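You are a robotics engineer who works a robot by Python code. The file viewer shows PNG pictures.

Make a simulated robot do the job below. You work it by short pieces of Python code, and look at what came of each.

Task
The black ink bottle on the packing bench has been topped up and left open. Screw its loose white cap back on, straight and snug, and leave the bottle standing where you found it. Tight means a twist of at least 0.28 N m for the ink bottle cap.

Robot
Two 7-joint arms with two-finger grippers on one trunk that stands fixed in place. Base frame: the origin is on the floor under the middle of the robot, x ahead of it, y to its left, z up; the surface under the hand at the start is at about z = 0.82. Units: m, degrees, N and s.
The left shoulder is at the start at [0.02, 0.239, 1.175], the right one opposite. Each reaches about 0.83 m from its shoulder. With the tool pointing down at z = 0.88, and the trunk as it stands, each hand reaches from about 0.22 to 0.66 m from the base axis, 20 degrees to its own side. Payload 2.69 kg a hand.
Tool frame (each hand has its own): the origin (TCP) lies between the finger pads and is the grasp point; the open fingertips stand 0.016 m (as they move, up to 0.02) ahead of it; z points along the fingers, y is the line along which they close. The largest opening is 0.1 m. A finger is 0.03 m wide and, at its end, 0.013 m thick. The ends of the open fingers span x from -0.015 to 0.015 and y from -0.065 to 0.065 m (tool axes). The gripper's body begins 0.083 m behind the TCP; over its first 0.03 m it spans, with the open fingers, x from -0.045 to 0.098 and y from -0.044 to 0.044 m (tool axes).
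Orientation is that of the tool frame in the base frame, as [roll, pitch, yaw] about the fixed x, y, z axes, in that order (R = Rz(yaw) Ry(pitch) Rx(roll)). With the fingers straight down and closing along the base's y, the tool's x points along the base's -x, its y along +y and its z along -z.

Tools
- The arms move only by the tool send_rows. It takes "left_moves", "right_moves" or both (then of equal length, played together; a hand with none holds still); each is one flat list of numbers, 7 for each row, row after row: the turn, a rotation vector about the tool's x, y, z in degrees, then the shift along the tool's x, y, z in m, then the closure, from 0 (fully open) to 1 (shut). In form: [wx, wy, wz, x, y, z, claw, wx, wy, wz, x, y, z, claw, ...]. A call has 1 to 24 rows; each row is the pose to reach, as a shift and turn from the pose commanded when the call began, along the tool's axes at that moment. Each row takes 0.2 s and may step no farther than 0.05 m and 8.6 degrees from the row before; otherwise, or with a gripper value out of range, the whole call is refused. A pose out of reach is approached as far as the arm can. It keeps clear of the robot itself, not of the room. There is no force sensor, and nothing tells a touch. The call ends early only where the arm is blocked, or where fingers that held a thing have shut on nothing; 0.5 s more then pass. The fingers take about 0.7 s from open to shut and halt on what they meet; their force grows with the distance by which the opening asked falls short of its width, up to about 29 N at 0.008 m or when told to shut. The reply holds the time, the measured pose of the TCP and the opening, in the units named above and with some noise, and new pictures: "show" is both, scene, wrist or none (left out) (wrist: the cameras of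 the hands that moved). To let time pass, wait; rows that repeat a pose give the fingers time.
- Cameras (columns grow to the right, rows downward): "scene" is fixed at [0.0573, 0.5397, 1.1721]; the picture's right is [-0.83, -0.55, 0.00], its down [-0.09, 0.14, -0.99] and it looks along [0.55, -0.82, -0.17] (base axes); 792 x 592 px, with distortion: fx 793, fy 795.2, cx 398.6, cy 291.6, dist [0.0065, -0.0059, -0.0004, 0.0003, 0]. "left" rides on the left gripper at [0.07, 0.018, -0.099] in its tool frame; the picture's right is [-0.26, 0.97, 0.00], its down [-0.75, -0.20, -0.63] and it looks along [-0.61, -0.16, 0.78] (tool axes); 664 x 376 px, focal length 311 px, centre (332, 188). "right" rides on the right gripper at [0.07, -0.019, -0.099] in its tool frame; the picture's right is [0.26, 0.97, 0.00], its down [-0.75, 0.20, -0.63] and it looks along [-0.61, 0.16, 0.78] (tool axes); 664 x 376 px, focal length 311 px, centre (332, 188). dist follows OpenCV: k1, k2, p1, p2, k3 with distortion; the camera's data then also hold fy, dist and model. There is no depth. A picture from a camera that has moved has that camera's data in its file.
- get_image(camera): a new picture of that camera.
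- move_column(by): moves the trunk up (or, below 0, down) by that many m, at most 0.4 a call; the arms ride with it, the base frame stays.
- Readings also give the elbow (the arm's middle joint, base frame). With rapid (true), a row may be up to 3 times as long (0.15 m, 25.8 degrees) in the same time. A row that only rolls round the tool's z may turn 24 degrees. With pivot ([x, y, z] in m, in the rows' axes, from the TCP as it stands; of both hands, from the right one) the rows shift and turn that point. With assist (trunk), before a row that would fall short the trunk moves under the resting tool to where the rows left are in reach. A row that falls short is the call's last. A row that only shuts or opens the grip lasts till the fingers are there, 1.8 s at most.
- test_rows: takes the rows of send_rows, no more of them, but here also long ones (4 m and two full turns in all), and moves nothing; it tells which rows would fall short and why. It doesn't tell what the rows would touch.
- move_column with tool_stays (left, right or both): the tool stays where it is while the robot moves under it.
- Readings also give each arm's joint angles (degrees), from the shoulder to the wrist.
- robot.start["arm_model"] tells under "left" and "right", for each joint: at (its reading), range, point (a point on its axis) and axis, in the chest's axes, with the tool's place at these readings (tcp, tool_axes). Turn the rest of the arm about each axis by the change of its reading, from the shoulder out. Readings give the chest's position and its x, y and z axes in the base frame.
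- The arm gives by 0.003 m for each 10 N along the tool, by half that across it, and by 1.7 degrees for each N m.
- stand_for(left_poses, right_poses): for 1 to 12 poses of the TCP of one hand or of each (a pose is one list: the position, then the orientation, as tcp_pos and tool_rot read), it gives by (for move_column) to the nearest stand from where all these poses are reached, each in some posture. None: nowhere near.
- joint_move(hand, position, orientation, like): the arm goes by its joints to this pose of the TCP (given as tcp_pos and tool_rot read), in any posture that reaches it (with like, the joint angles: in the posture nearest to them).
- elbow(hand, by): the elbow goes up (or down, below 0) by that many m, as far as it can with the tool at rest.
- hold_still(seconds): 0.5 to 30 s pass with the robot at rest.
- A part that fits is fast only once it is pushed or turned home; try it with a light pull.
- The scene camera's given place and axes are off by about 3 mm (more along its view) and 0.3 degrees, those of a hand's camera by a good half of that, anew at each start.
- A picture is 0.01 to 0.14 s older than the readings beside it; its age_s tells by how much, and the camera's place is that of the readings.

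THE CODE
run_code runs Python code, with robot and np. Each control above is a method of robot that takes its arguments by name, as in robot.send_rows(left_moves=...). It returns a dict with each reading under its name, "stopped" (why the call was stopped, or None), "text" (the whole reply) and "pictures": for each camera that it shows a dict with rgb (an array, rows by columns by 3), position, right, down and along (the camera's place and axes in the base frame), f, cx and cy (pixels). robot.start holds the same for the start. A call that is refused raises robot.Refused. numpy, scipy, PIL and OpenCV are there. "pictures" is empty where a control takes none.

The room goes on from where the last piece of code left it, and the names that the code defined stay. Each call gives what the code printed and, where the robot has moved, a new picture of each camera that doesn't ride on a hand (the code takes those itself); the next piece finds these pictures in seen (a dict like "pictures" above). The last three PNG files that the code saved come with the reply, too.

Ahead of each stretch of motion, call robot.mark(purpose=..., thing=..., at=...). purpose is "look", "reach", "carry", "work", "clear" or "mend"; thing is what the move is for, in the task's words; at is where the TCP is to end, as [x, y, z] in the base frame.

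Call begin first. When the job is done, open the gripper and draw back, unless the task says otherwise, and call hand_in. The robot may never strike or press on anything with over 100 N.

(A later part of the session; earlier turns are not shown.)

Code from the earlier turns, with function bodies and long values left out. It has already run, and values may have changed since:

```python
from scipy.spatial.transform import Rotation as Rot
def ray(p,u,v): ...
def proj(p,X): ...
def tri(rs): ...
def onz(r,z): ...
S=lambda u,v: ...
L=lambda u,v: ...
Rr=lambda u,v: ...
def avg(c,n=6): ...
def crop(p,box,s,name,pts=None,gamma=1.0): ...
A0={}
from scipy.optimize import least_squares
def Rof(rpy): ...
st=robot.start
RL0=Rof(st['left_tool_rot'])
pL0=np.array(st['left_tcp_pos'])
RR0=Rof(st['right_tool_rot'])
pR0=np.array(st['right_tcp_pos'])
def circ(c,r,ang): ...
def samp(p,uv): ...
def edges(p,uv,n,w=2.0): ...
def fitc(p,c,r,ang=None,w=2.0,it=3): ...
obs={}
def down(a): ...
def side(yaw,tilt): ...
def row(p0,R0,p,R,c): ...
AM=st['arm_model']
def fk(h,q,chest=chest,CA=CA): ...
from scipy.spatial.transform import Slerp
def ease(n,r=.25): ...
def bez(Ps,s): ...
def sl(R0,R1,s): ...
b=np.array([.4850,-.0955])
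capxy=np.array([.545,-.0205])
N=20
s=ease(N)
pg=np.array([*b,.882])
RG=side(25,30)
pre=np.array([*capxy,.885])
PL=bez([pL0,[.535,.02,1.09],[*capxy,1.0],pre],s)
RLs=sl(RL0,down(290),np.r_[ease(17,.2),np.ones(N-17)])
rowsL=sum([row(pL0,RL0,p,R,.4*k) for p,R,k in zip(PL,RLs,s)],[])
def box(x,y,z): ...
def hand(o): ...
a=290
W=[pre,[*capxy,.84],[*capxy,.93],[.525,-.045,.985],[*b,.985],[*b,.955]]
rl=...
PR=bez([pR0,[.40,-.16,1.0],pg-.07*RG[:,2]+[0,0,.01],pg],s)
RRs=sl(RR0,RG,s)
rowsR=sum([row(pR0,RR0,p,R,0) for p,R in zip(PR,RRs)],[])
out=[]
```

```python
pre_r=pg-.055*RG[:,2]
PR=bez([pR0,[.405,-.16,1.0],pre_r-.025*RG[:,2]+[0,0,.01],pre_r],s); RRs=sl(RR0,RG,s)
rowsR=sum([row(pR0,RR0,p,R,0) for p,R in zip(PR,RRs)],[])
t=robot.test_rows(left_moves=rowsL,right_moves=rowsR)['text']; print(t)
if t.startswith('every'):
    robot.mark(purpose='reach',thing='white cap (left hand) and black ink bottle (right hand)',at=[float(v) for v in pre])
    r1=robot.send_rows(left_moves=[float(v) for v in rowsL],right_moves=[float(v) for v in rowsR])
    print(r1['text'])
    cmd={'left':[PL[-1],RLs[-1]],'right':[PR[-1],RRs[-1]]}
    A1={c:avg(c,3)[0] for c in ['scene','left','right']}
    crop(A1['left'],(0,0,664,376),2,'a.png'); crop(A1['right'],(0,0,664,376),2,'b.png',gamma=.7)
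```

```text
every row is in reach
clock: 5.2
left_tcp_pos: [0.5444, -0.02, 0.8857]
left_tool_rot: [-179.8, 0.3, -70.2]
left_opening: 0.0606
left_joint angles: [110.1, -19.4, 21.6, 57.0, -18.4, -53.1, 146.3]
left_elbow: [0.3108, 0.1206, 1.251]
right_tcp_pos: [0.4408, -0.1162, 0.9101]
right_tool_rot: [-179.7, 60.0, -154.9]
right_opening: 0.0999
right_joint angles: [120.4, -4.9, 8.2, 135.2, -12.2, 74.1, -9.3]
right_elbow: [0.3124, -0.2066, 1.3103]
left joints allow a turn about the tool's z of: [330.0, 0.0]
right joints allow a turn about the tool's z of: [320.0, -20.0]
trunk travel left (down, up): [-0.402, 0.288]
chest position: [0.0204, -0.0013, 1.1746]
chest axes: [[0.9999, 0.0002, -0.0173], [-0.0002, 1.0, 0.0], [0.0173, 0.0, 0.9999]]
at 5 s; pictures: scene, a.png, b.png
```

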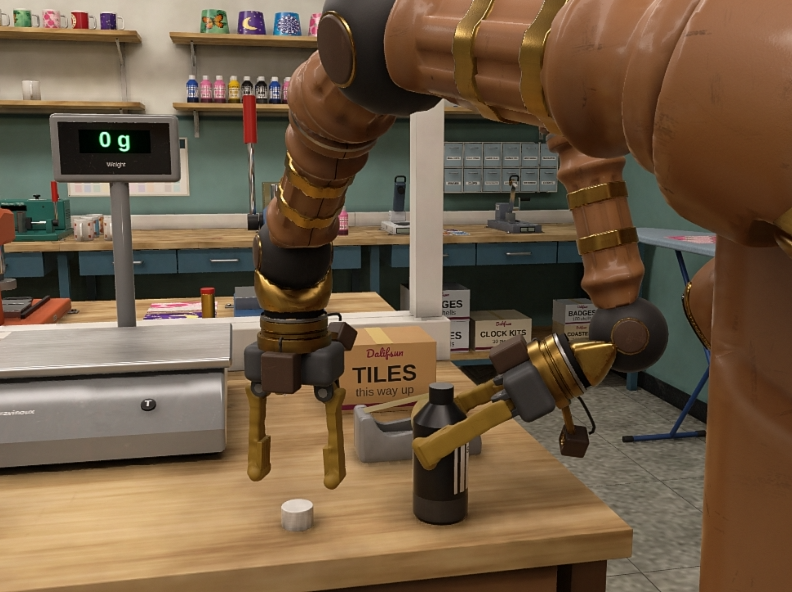

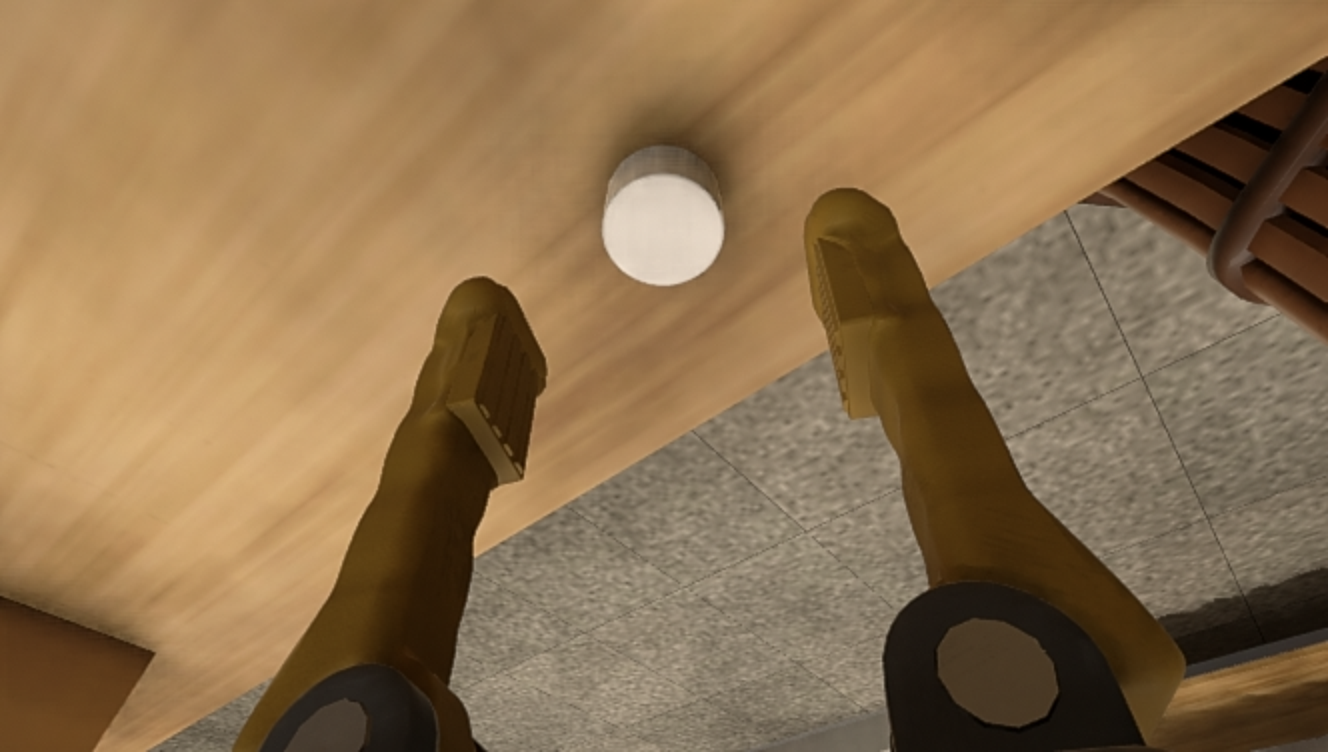

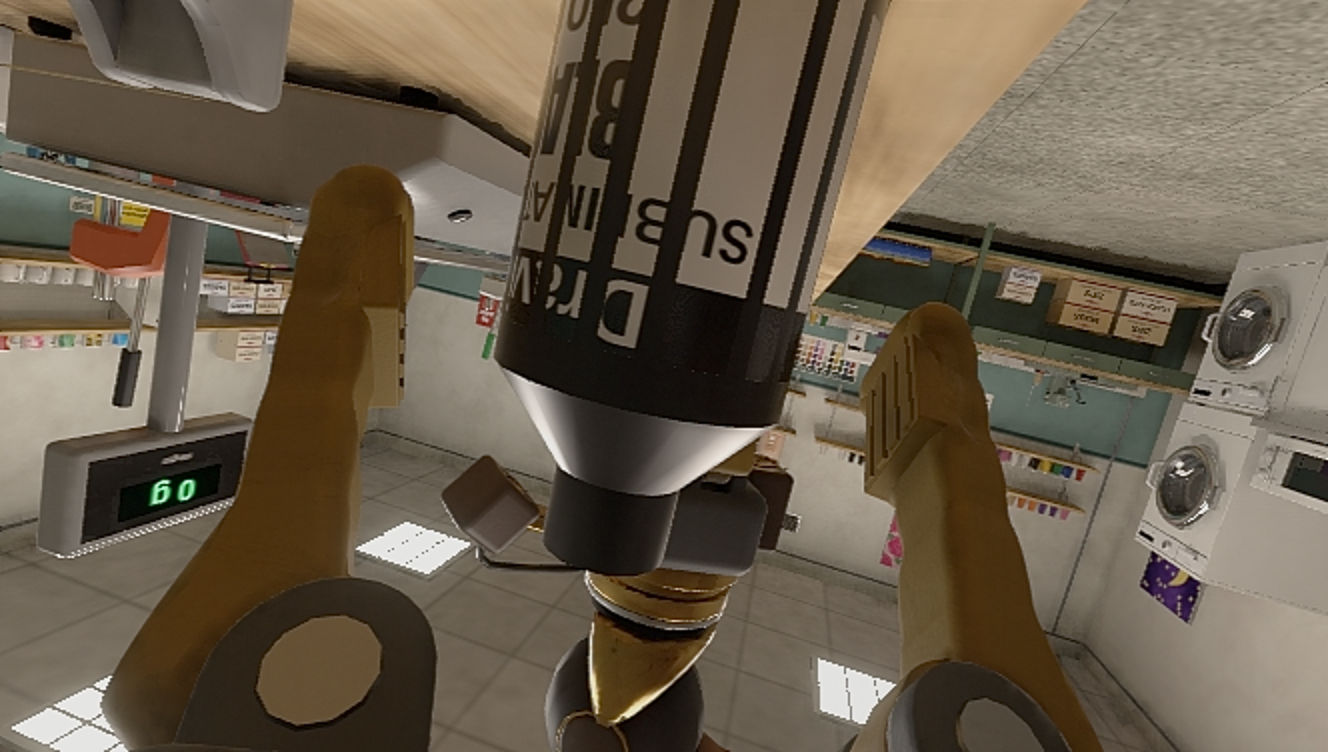

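```python
p=A1['right']
# bottle silhouette edges in the right camera -> tangent planes
def plane(p,a,b_): 
    o,d1=ray(p,*a); o,d2=ray(p,*b_); n=np.cross(d1,d2); return n/np.linalg.norm(n)
def refl(p,a,b_,w=3):
    a,b_=np.array(a,float),np.array(b_,float); uv=a+np.linspace(0,1,40)[:,None]*(b_-a); t=(b_-a)/np.linalg.norm(b_-a); n=np.array([t[1],-t[0]])
    e,ok,g=edges(p,uv,np.tile(n,(40,1)),w); off=(e-uv)@n; k=np.linspace(0,1,40)
    s_=least_squares(lambda x:(x[0]*(1-k)+x[1]*k-off)[ok],[0,0],loss='cauchy',f_scale=.3)
    return a+s_.x[0]*n,b_+s_.x[1]*n
l1=refl(p,(557/2,10/2),(498/2,345/2)); l2=refl(p,(887/2,10/2),(788/2,400/2)); print(l1,l2)
n1=plane(p,*l1); n2=plane(p,*l2); ax=np.cross(n1,n2); ax/=np.linalg.norm(ax)*np.sign(ax[2]); print('axis',ax)
o=p['position']; mid=ray(p,340,100)[1]; n1*=np.sign(n1@mid); n2*=np.sign(n2@mid)
for r in [.027,.0275,.028]:
    print(r,np.linalg.solve([n1,n2,[0,0,1]],[n1@o+r,n2@o+r,.882]))
c,r,sd,e=fitc(A1['scene'],onz(ray(A1['scene'],441.5,386),.9495),.012); print('scene neck',c,r,sd,c-[.4911,-.0944,.9495])
obs['neck1','scene']=proj(A1['scene'],c)[0]
for z in [.833,.835,.837,.839]:
    c,r,sd,e=fitc(A1['left'],onz(ray(A1['left'],663/2,229/2),z),.0155); 
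    print(z,c.round(4),round(r,5),round(sd,2),onz(ray(A0['left'],*obs['cap','left']),z).round(4))
obs['cap1','left']=proj(A1['left'],c)[0]
print(tri([ray(A1['left'],*obs['cap1','left']),ray(A0['left'],*obs['cap','left'])]))
crop(A1['scene'],(230,320,620,560),3,'a.png',gamma=.7)
crop(A0['scene'],(340,370,500,540),6,'b.png',gamma=.6)
crop(A1['scene'],(340,370,500,540),6,'c.png',gamma=.6)
```

```text
(array([279.98035404,   5.26071907]), array([247.47259689, 172.23099468])) (array([443.75176608,   5.06390985]), array([392.5823402 , 199.64013251]))
axis [-7.38478305e-06 -2.13586332e-03  9.99997719e-01]
0.027 [ 0.43681239 -0.12144512  0.882     ]
0.0275 [ 0.43863114 -0.12030222  0.882     ]
0.028 [ 0.44044988 -0.11915933  0.882     ]
scene neck [ 0.44495109 -0.11957416  0.9495    ] 0.012527147389932483 0.4838611545995402 [-0.04614891 -0.02517416  0.        ]
0.833 [ 0.5436 -0.0201  0.833 ] 0.01579 0.25 [ 0.5457 -0.0221  0.833 ]
0.835 [ 0.5437 -0.0211  0.835 ] 0.01557 0.25 [ 0.5452 -0.0211  0.835 ]
0.837 [ 0.5438 -0.0221  0.837 ] 0.01536 0.25 [ 0.5446 -0.0201  0.837 ]
0.839 [ 0.5438 -0.0231  0.839 ] 0.01516 0.25 [ 0.5441 -0.019   0.839 ]
(array([ 0.54436829, -0.02105929,  0.83538929]), [np.float64(0.0007167948182320933), np.float64(0.0007167948182322175)])
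at 5 s; pictures: a.png, b.png, c.png
```

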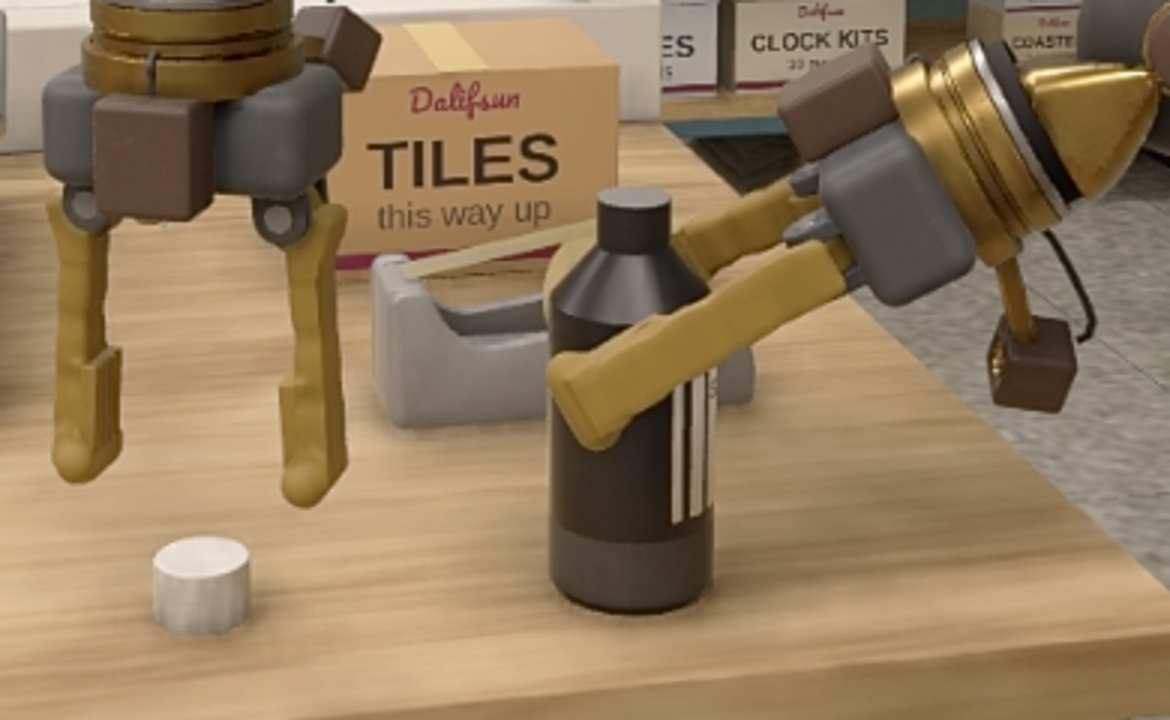

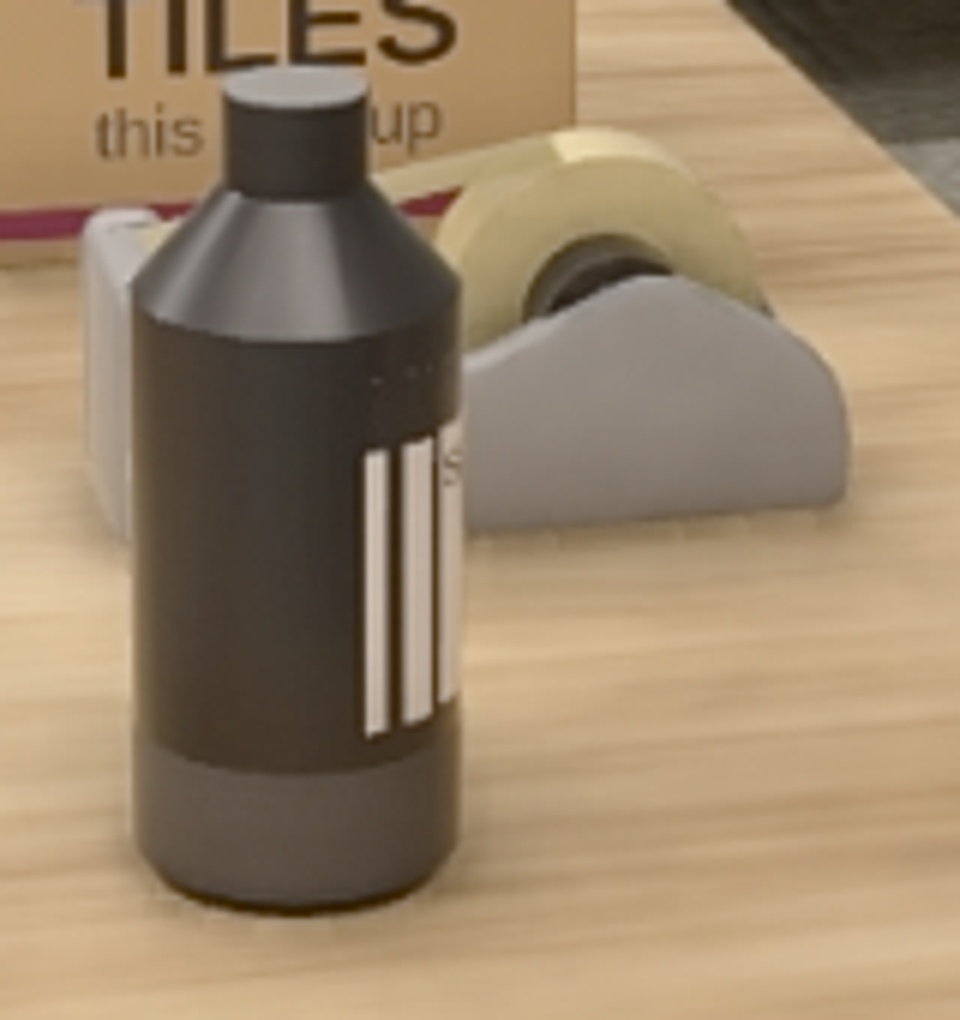

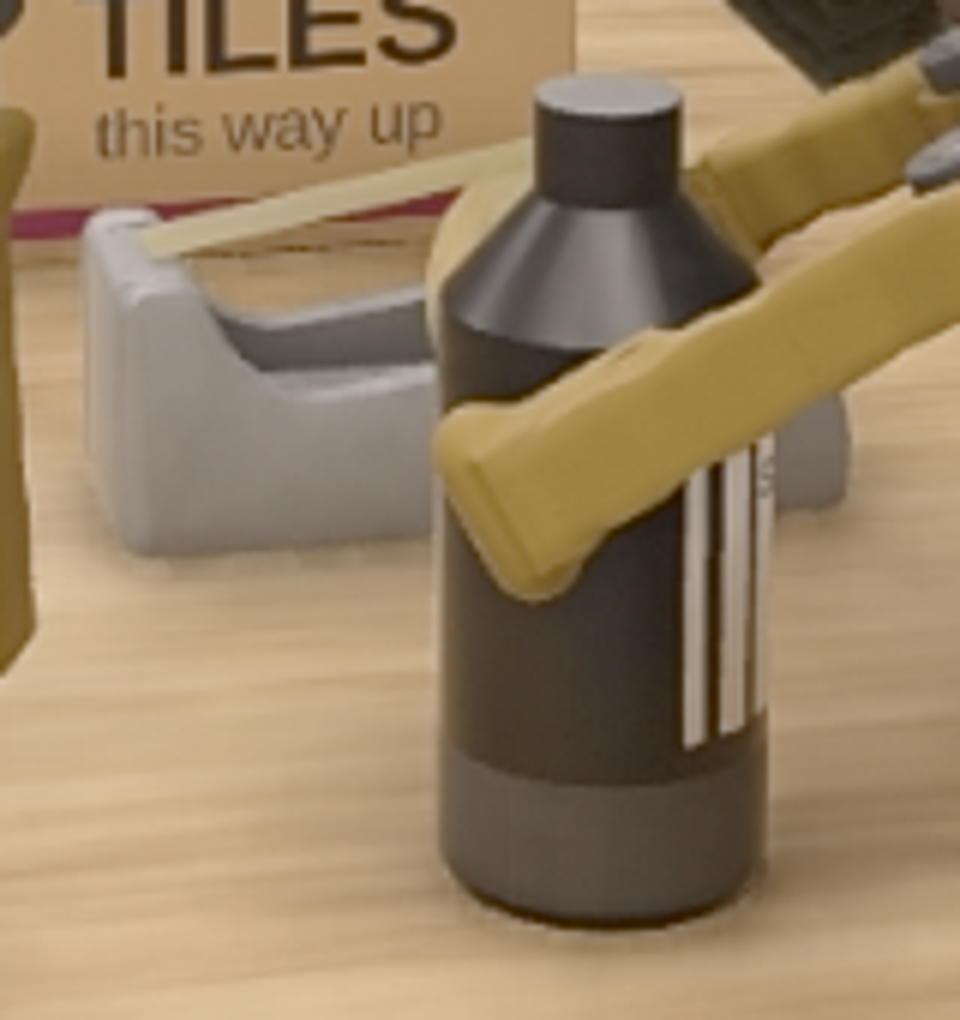

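```python
b0=b.copy(); b=np.array([.4388,-.1204])
def mk(h,Ps,Rs,cs):
    p0,R0=cmd[h]; n=len(Ps)
    if np.ndim(Rs)==2: Rs=[Rs]*n
    cs=np.broadcast_to(cs,(n,))
    return [float(v) for p,R,c in zip(Ps,Rs,cs) for v in row(p0,R0,p,R,c)],[np.array(Ps[-1]),np.array(Rs[-1])]
def go(test=False,**k):
    m={h:mk(h,*v) for h,v in k.items()}; kw={h+'_moves':v[0] for h,v in m.items()}
    t=robot.test_rows(**kw)['text']
    if test or not t.startswith('every'): print('TEST:',t); return None
    r=robot.send_rows(**kw)
    for h in m: cmd[h]=m[h][1]
    print(r['stopped']); print('\n'.join(l for l in r['text'].split('\n') if not l.startswith(('chest','trunk'))))
    return r
def lin(a,b_,s): return np.array(a)+np.array(s)[:,None]*(np.array(b_)-np.array(a))
def shots(n=3): return {c:avg(c,n)[0] for c in ['scene','left','right']}
gl=np.array([.5442,-.0216,.839]); gr=np.array([*b,.879])
# check the later carry and turn at the bottle's new place first
p0,R0=cmd['left']
W=[gl,[*gl[:2],.93],[.51,-.055,.985],[*b,.985],[*b,.955]]
for a in [290,280,270]:
    rl=sum([row(p0,R0,w,down(aa),.7) for w,aa in zip(W,[290,290,a,a,a])],[])
    for k in range(1,12):
        r_=row(p0,R0,W[-1],R0,.7); r_[:3]=[0,0,290-a+30*k]; rl+=r_
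    print(a,robot.test_rows(left_moves=rl,right_moves=row(*cmd['right'],gr,RG,.45)*16)['text'])
s=ease(6,.35)
robot.mark(purpose='reach',thing='white cap (left hand) and black ink bottle (right hand)',at=[float(v) for v in gl])
r2=go(left=(lin(cmd['left'][0],gl,s),cmd['left'][1],.4+.13*s),right=(lin(cmd['right'][0],gr,s),RG,.27*s))
A2=shots()
crop(A2['left'],(0,0,664,376),2,'a.png'); crop(A2['right'],(0,0,664,376),2,'b.png',gamma=.7); crop(A2['scene'],(230,340,620,560),3,'c.png',gamma=.7)
```

```text
290 left hand would fall short: row 4, 5 (row 4: the arm would meet the robot's body; short by 0.025 m and 0.0 degrees; another posture of the arm reaches the last pose; with assist the robot looks for a place from which the rows are in reach)
280 every row is in reach
270 every row is in reach
None
clock: 6.9
left_tcp_pos: [0.5434, -0.0219, 0.8402]
left_tool_rot: [179.9, 0.1, -70.0]
left_opening: 0.0466
left_joint angles: [103.4, -20.6, 19.1, 52.8, -18.7, -50.9, 146.1]
left_elbow: [0.3179, 0.1188, 1.2151]
right_tcp_pos: [0.4366, -0.1216, 0.8802]
right_tool_rot: [-179.8, 59.9, -154.9]
right_opening: 0.0718
right_joint angles: [114.0, -4.8, 6.7, 132.1, -13.4, 77.2, -10.0]
right_elbow: [0.3228, -0.2043, 1.2791]
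left joints allow a turn about the tool's z of: [330.0, 0.0]
right joints allow a turn about the tool's z of: [320.0, -30.0]
at 7 s; pictures: scene, a.png, b.png, c.png
```

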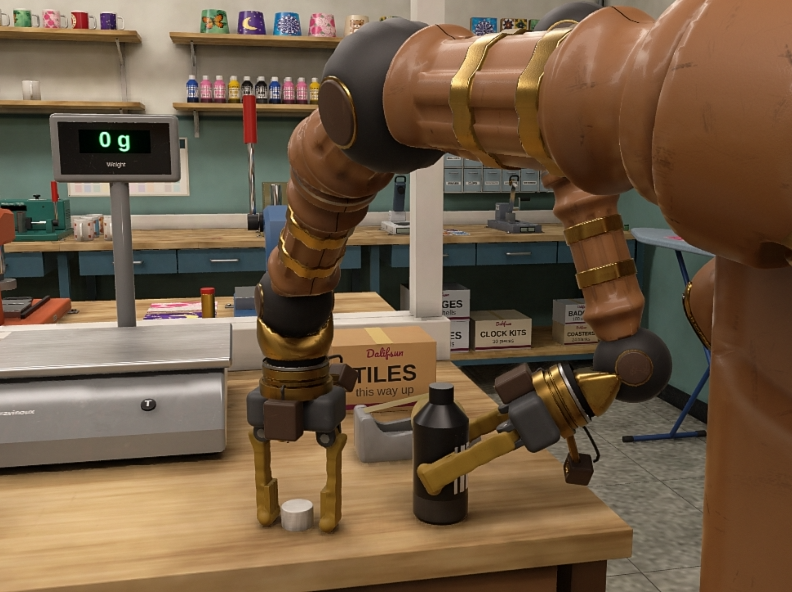

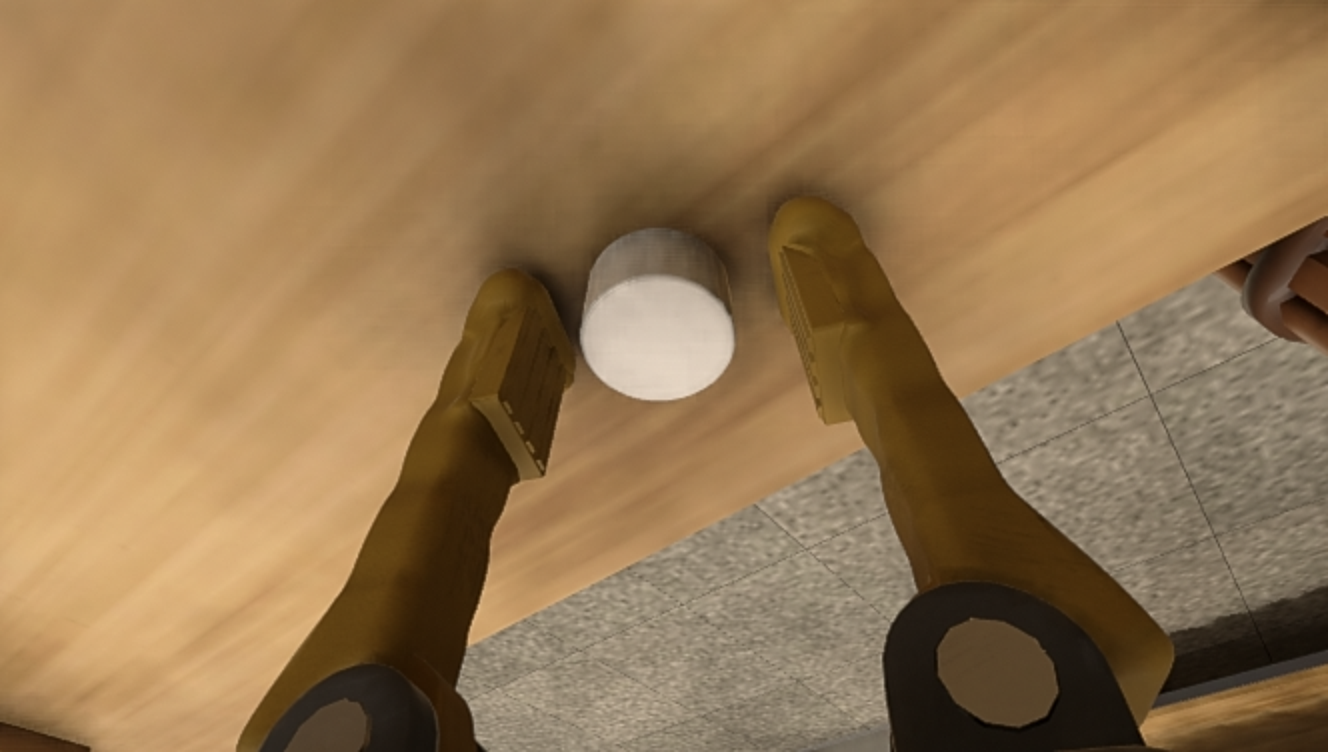

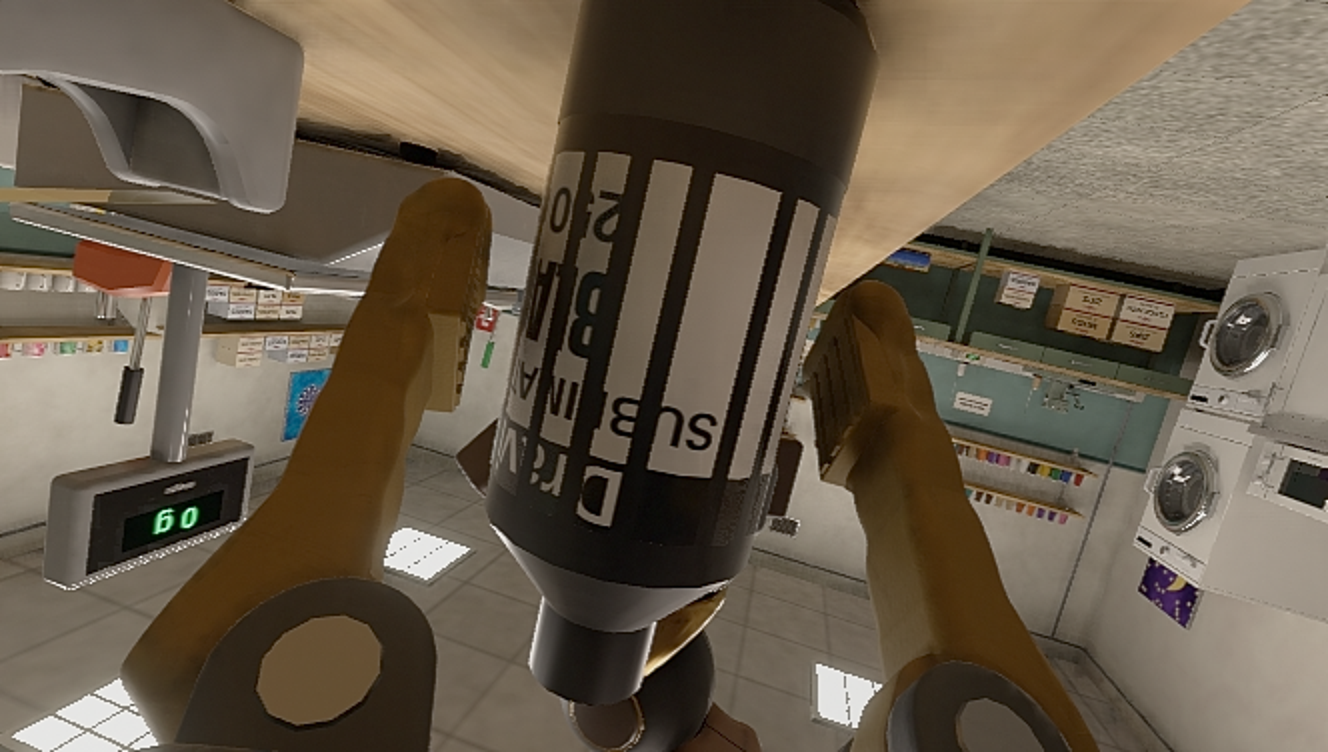

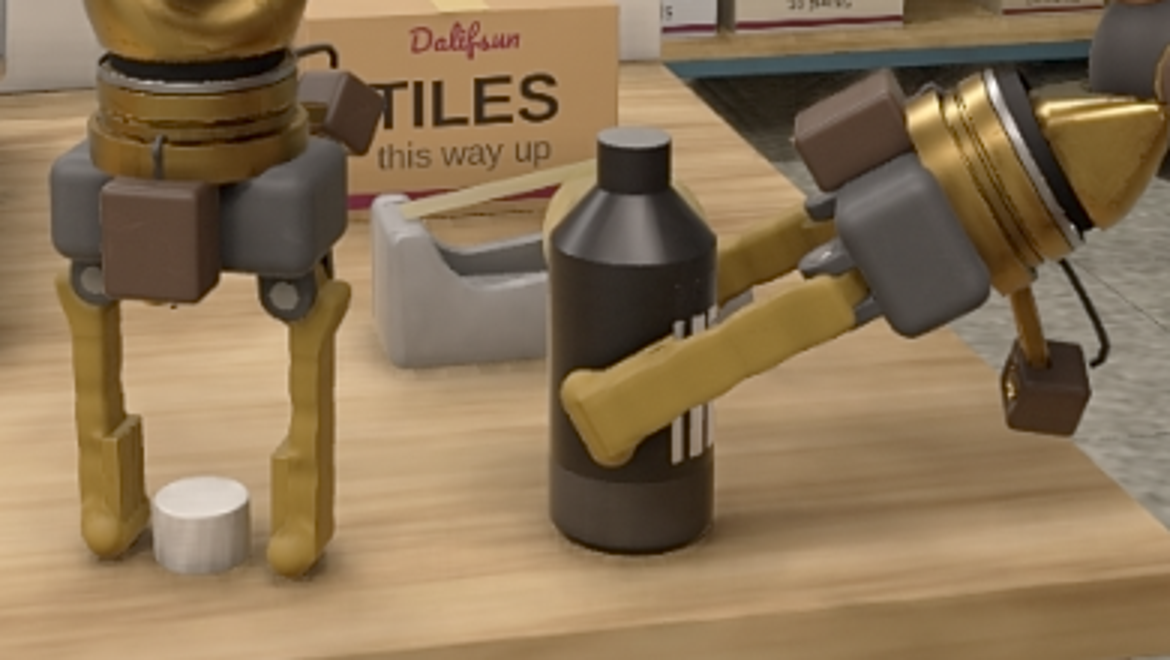

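```python
def pose(r,h): return np.array(r[h+'_tcp_pos']),Rof(r[h+'_tool_rot'])
def intool(p,pos,R):
    q=dict(p); q['position']=R.T@(p['position']-pos)
    for k in ['right','down','along']: q[k]=R.T@p[k]
    return q
for A,r in [(A0,st),(A1,r1),(A2,r2)]:
    q=intool(A['left'],*pose(r,'left')); print(q['position'].round(4),q['along'].round(4))
pl,Rl=pose(r2,'left')
for z in [.833,.835,.837]:
    c,r,sd,e=fitc(A2['left'],onz(ray(A2['left'],657/2,339/2),z),.0155); print(z,c.round(4),round(r,5),round(sd,2),(Rl.T@(c-pl)).round(4))
obs['cap2','left']=proj(A2['left'],c)[0]
print(tri([ray(A1['left'],*obs['cap1','left']),ray(A2['left'],*obs['cap2','left'])]))
for z in [.814,.816,.818]:
    c,r,sd,e=fitc(A2['left'],[.5437,-.0213,z],.0155,ang=np.radians(np.linspace(276-65,276+65,30))); print('base',c.round(4),round(r,5),sd)
p=A2['right']; l1=refl(p,(578/2,10/2),(490/2,500/2)); l2=refl(p,(873/2,70/2),(748/2,550/2))
n1=plane(p,*l1); n2=plane(p,*l2); o=p['position']; mid=ray(p,340,100)[1]; n1*=np.sign(n1@mid); n2*=np.sign(n2@mid)
pr,Rr_=pose(r2,'right'); X=np.linalg.solve([n1,n2,[0,0,1]],[n1@o+.0275,n2@o+.0275,pr[2]]); print(X,Rr_.T@(X-pr))
crop(A2['left'],(210,85,450,255),6,'a.png',gamma=.6)
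crop(A2['scene'],(245,425,355,545),9,'b.png',gamma=.7)
```

```text
[ 0.0687  0.0181 -0.0981] [-0.6082 -0.1618  0.7771]
[ 0.071   0.0201 -0.097 ] [-0.6086 -0.1622  0.7768]
[ 0.0699  0.0196 -0.0983] [-0.6078 -0.1636  0.7771]
0.833 [ 0.5436 -0.0179  0.833 ] 0.01608 0.38 [-0.0037 -0.0015  0.0072]
0.835 [ 0.5437 -0.0194  0.835 ] 0.01578 0.38 [-0.0023 -0.0011  0.0052]
0.837 [ 0.5438 -0.0208  0.837 ] 0.01547 0.38 [-0.0009 -0.0007  0.0032]
(array([ 0.54402343, -0.02488544,  0.84259861]), [np.float64(5.187407974512072e-05), np.float64(5.18740797450365e-05)])
base [ 0.5435 -0.0203  0.814 ] 0.01514 0.764094772051866
base [ 0.5436 -0.0197  0.816 ] 0.01607 0.19873964748179984
base [ 0.5437 -0.0209  0.818 ] 0.01583 0.19441405409107917
[ 0.43750712 -0.12099884  0.8802    ] [-0.00053986  0.00016284  0.00093075]
at 7 s; pictures: a.png, b.png
```

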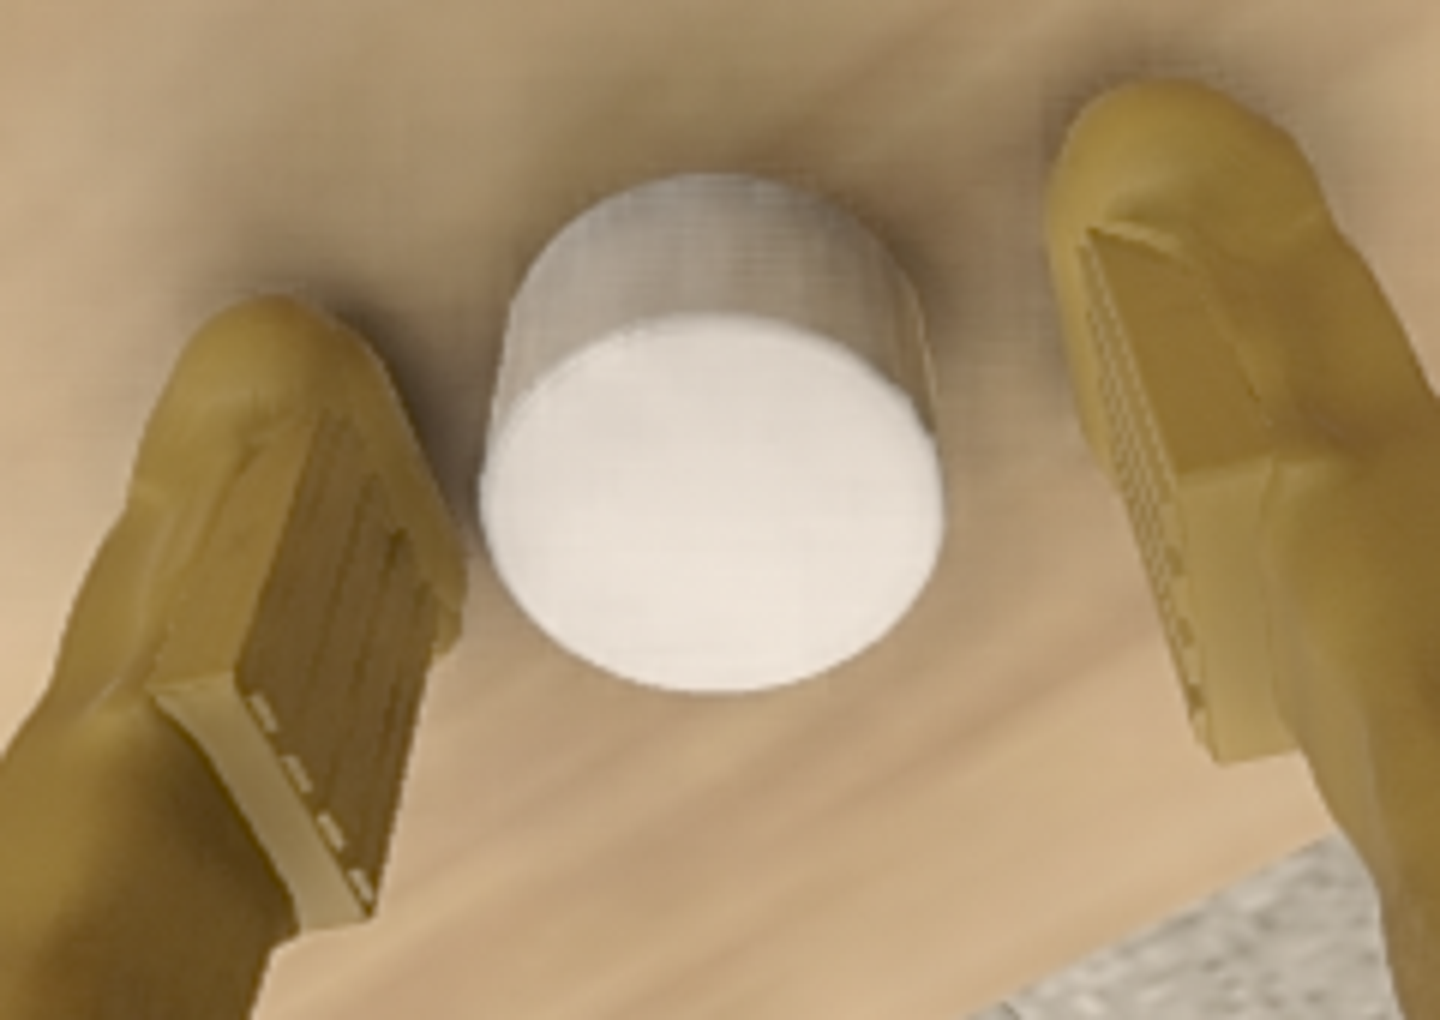

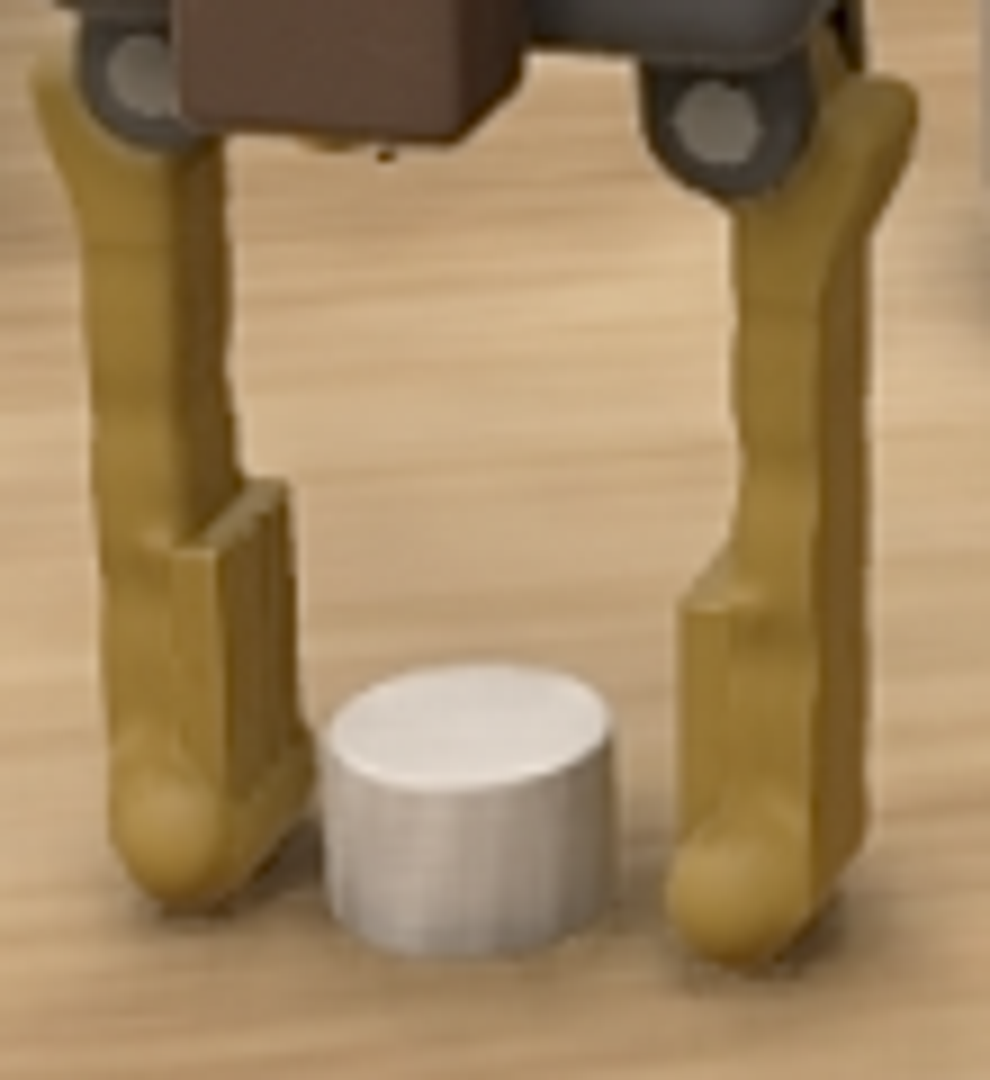

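```python
def camT(p,sgn=1,d=(0,0,0)):
    q=dict(p); a=np.radians(15)*sgn; t=np.radians(39)
    q['position']=np.array([.07,.0187*sgn,-.099])+d
    q['right']=np.array([-np.sin(a),np.cos(a),0]); h=-np.array([np.cos(a),np.sin(a),0])
    q['along']=h*np.sin(t)+[0,0,np.cos(t)]; q['down']=h*np.cos(t)+[0,0,-np.sin(t)]
    return q
sg=np.array([[1,-1],[-1,-1],[1,1],[-1,1]])
uh=np.array([[233,675],[374,912],[1180,480],[1220,765]])/6+[210,85]
us=np.array([[288,482],[216,552],[683,608]])/9+[245,425]
def res(x):
    C=np.c_[sg*x[:2],np.full(4,x[2])]; cap=x[3:6]
    h=camT(A2['left'],1,x[6:9]); s_=intool(A2['scene'],pl+x[9:12],Rl)
    return np.r_[(proj(h,C)-uh).ravel()/.6,(proj(s_,C[[0,1,3]])-us).ravel()/.4,(proj(h,cap)[0]-obs['cap2','left'])/.3,(proj(s_,cap)[0]-obs['cap','scene'])/.2,x[6:9]/.0015,x[9:12]/.006]
so=least_squares(res,np.r_[.0095,.024,-.017,0,0,.004,np.zeros(6)],x_scale=.001)
print(so.x.round(4).reshape(-1,3),so.fun.round(1)); dL=so.x[6:9]
h=camT(A2['left'],1,dL)
print(fitc(h,so.x[3:6],.0155)[:3])
for dz in [.018,.019,.02,.021]: print(fitc(h,so.x[3:6]+[0,0,dz],.0158,ang=np.radians(np.linspace(15-65,15+65,30)),w=3)[:3])
```

```text
[[ 0.0105  0.0267 -0.0185]
 [-0.0006 -0.0017  0.0026]
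 [ 0.0002 -0.0001  0.0001]
 [ 0.0032  0.004  -0.0018]] [ 0.6  0.7 -0.2  1.7 -0.2 -0.8 -0.2 -1.5  0.3 -0.1 -0.3  1.2  0.  -1.1
 -0.   0.   0.   0.   0.2 -0.1  0.1  0.5  0.7 -0.3]
(array([-0.0005778 , -0.0016619 ,  0.00262245]), np.float64(0.015448367643474672), np.float64(0.3707009589545117))
(array([ 9.89926798e-05, -1.41635262e-03,  2.06224459e-02]), np.float64(0.01565113497104537), np.float64(0.6926824793232196))
(array([-0.00048315, -0.00157775,  0.02162245]), np.float64(0.015777676780227786), np.float64(0.693317244582476))
(array([-0.00106652, -0.00174547,  0.02262245]), np.float64(0.015903129633960508), np.float64(0.6926824929670613))
(array([-0.00165831, -0.00191602,  0.02362245]), np.float64(0.01603726548347627), np.float64(0.6924167764927012))
at 7 s; pictures: none, as the robot has not moved
```

```python
p0,R0=cmd['left']; gl2=p0+R0@np.array([-.0006,-.0013,0])
robot.mark(purpose='reach',thing='white cap (left hand) and black ink bottle (right hand)',at=[float(v) for v in gl2])
r3=go(left=([gl2]*4,R0,[.62,.69,.76,.85]),right=([gr]*4,RG,[.36,.43,.47,.51]))
A3=shots()
crop(A3['left'],(210,85,450,255),5,'a.png',gamma=.7); crop(A3['right'],(0,0,664,376),2,'b.png',gamma=.7); crop(A3['scene'],(240,370,520,550),5,'c.png',gamma=.7)
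h=camT(A3['left'],1,dL); print(fitc(h,[0,0,.0026],.0155,w=4)[:3])
```

```text
None
clock: 8.6
left_tcp_pos: [0.5436, -0.0207, 0.8394]
left_tool_rot: [180.0, 0.2, -69.9]
left_opening: 0.0308
left_joint angles: [103.2, -20.5, 19.0, 52.4, -18.7, -51.1, 146.0]
left_elbow: [0.3175, 0.1148, 1.2174]
right_tcp_pos: [0.4356, -0.1202, 0.8798]
right_tool_rot: [-179.7, 60.1, -154.9]
right_opening: 0.0547
right_joint angles: [113.8, -4.8, 6.6, 132.2, -13.4, 77.7, -10.1]
right_elbow: [0.3263, -0.2087, 1.2785]
left joints allow a turn about the tool's z of: [330.0, 0.0]
right joints allow a turn about the tool's z of: [320.0, -30.0]
(array([-0.00061222, -0.00027146,  0.0026    ]), np.float64(0.01558567343447602), np.float64(0.618783433754361))
at 9 s; pictures: scene, a.png, b.png, c.png
```

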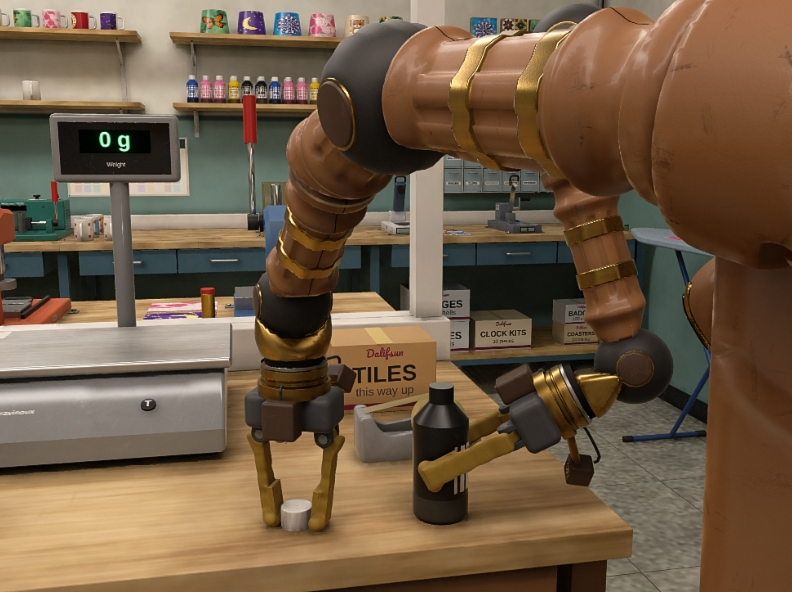

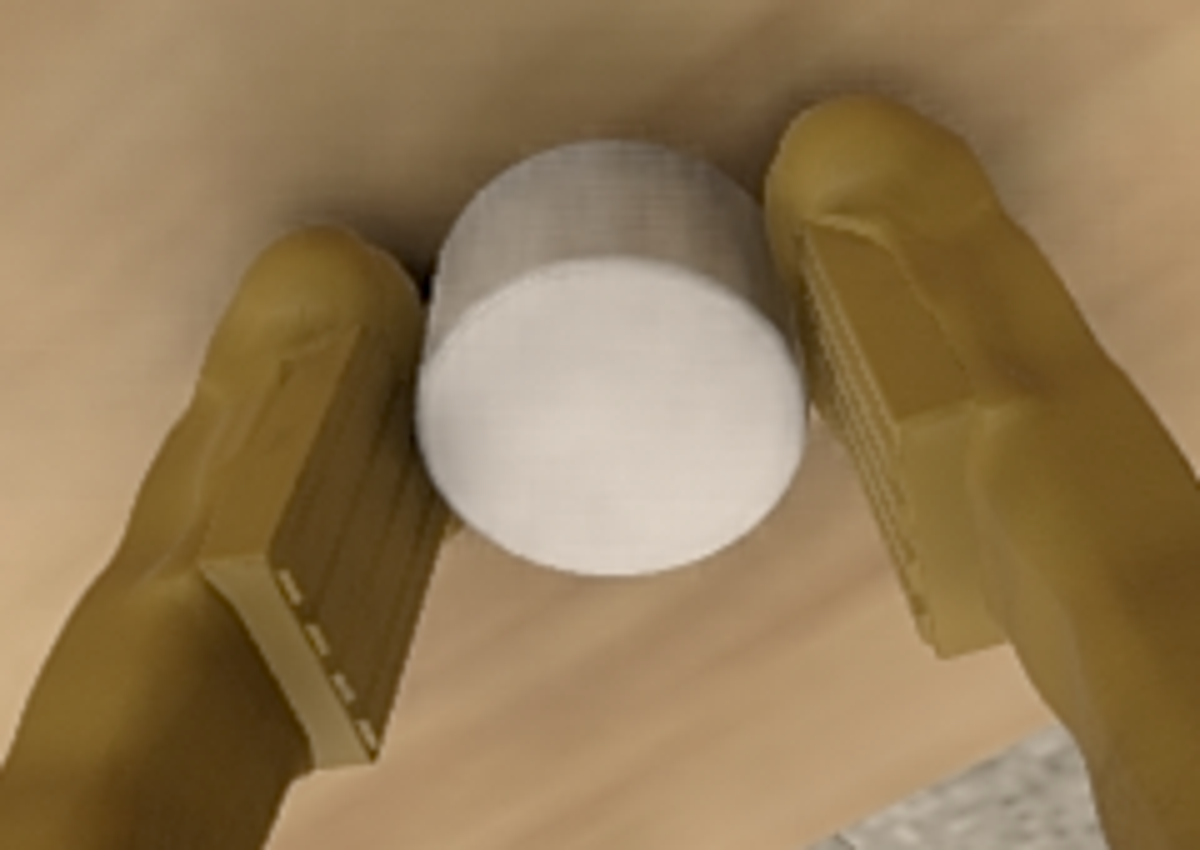

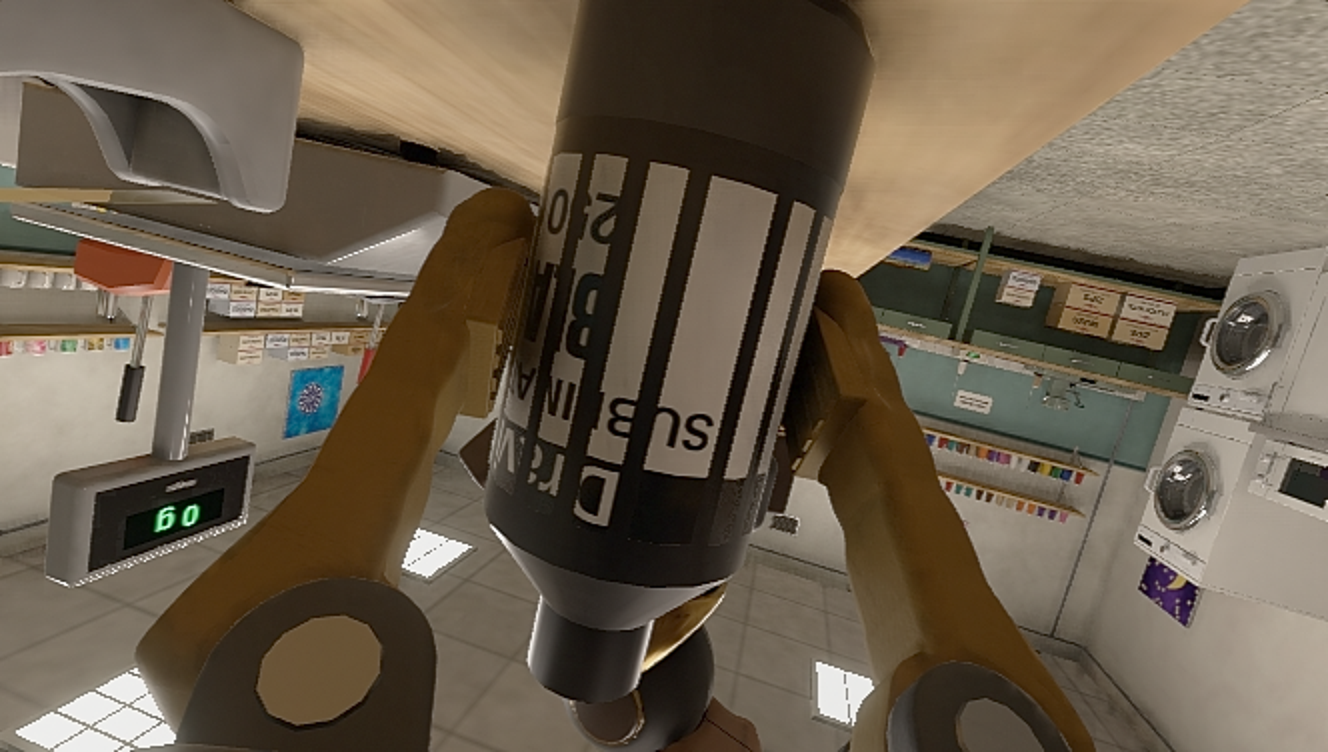

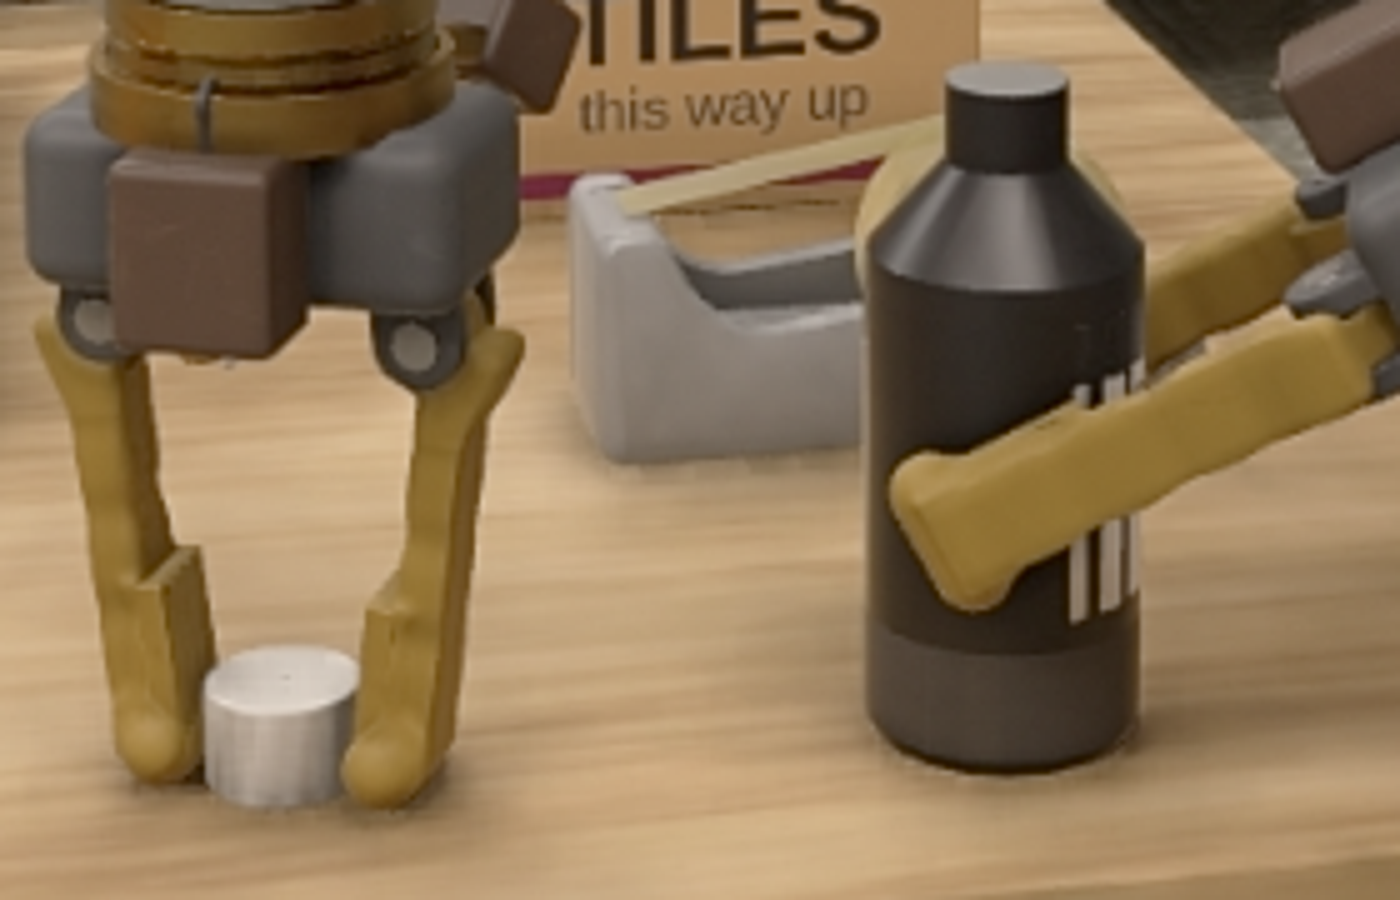

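```python
N=14; s=ease(N,.3); hov=np.array([.4385,-.1207,.994])
PL=bez([gl2,[*gl2[:2],.96],[.52,-.045,1.01],hov],s); RLs=sl(cmd['left'][1],down(280),s)
print([(round(float(np.linalg.norm(p[:2]-b)),3),round(float(p[2]-.022),3)) for p in PL])
robot.mark(purpose='carry',thing='white cap',at=[float(v) for v in hov])
r4=go(left=(PL,RLs,.85))
if r4:
    A4=shots()
    crop(A4['left'],(210,40,450,255),5,'a.png',gamma=.7); crop(A4['right'],(0,0,664,376),2,'b.png',gamma=.7); crop(A4['scene'],(380,300,540,440),8,'c.png',gamma=.7)
```

```text
[(0.146, 0.82), (0.146, 0.83), (0.145, 0.845), (0.143, 0.867), (0.139, 0.893), (0.131, 0.918), (0.118, 0.941), (0.099, 0.959), (0.075, 0.97), (0.05, 0.974), (0.028, 0.975), (0.012, 0.974), (0.003, 0.972), (0.0, 0.972)]
None
clock: 11.7
left_tcp_pos: [0.4364, -0.1215, 0.9923]
left_tool_rot: [-180.0, -0.1, -79.9]
left_opening: 0.0308
left_joint angles: [121.3, -16.6, 53.5, 72.1, -42.8, -63.2, 166.8]
left_elbow: [0.2876, 0.1222, 1.3184]
right_tcp_pos: [0.4358, -0.1202, 0.8798]
right_tool_rot: [-179.7, 60.1, -154.9]
right_opening: 0.0547
right_joint angles: [113.8, -4.8, 6.6, 132.1, -13.4, 77.6, -10.1]
right_elbow: [0.3263, -0.2087, 1.2785]
left joints allow a turn about the tool's z of: [340.0, 0.0]
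at 12 s; pictures: scene, a.png, b.png, c.png
```

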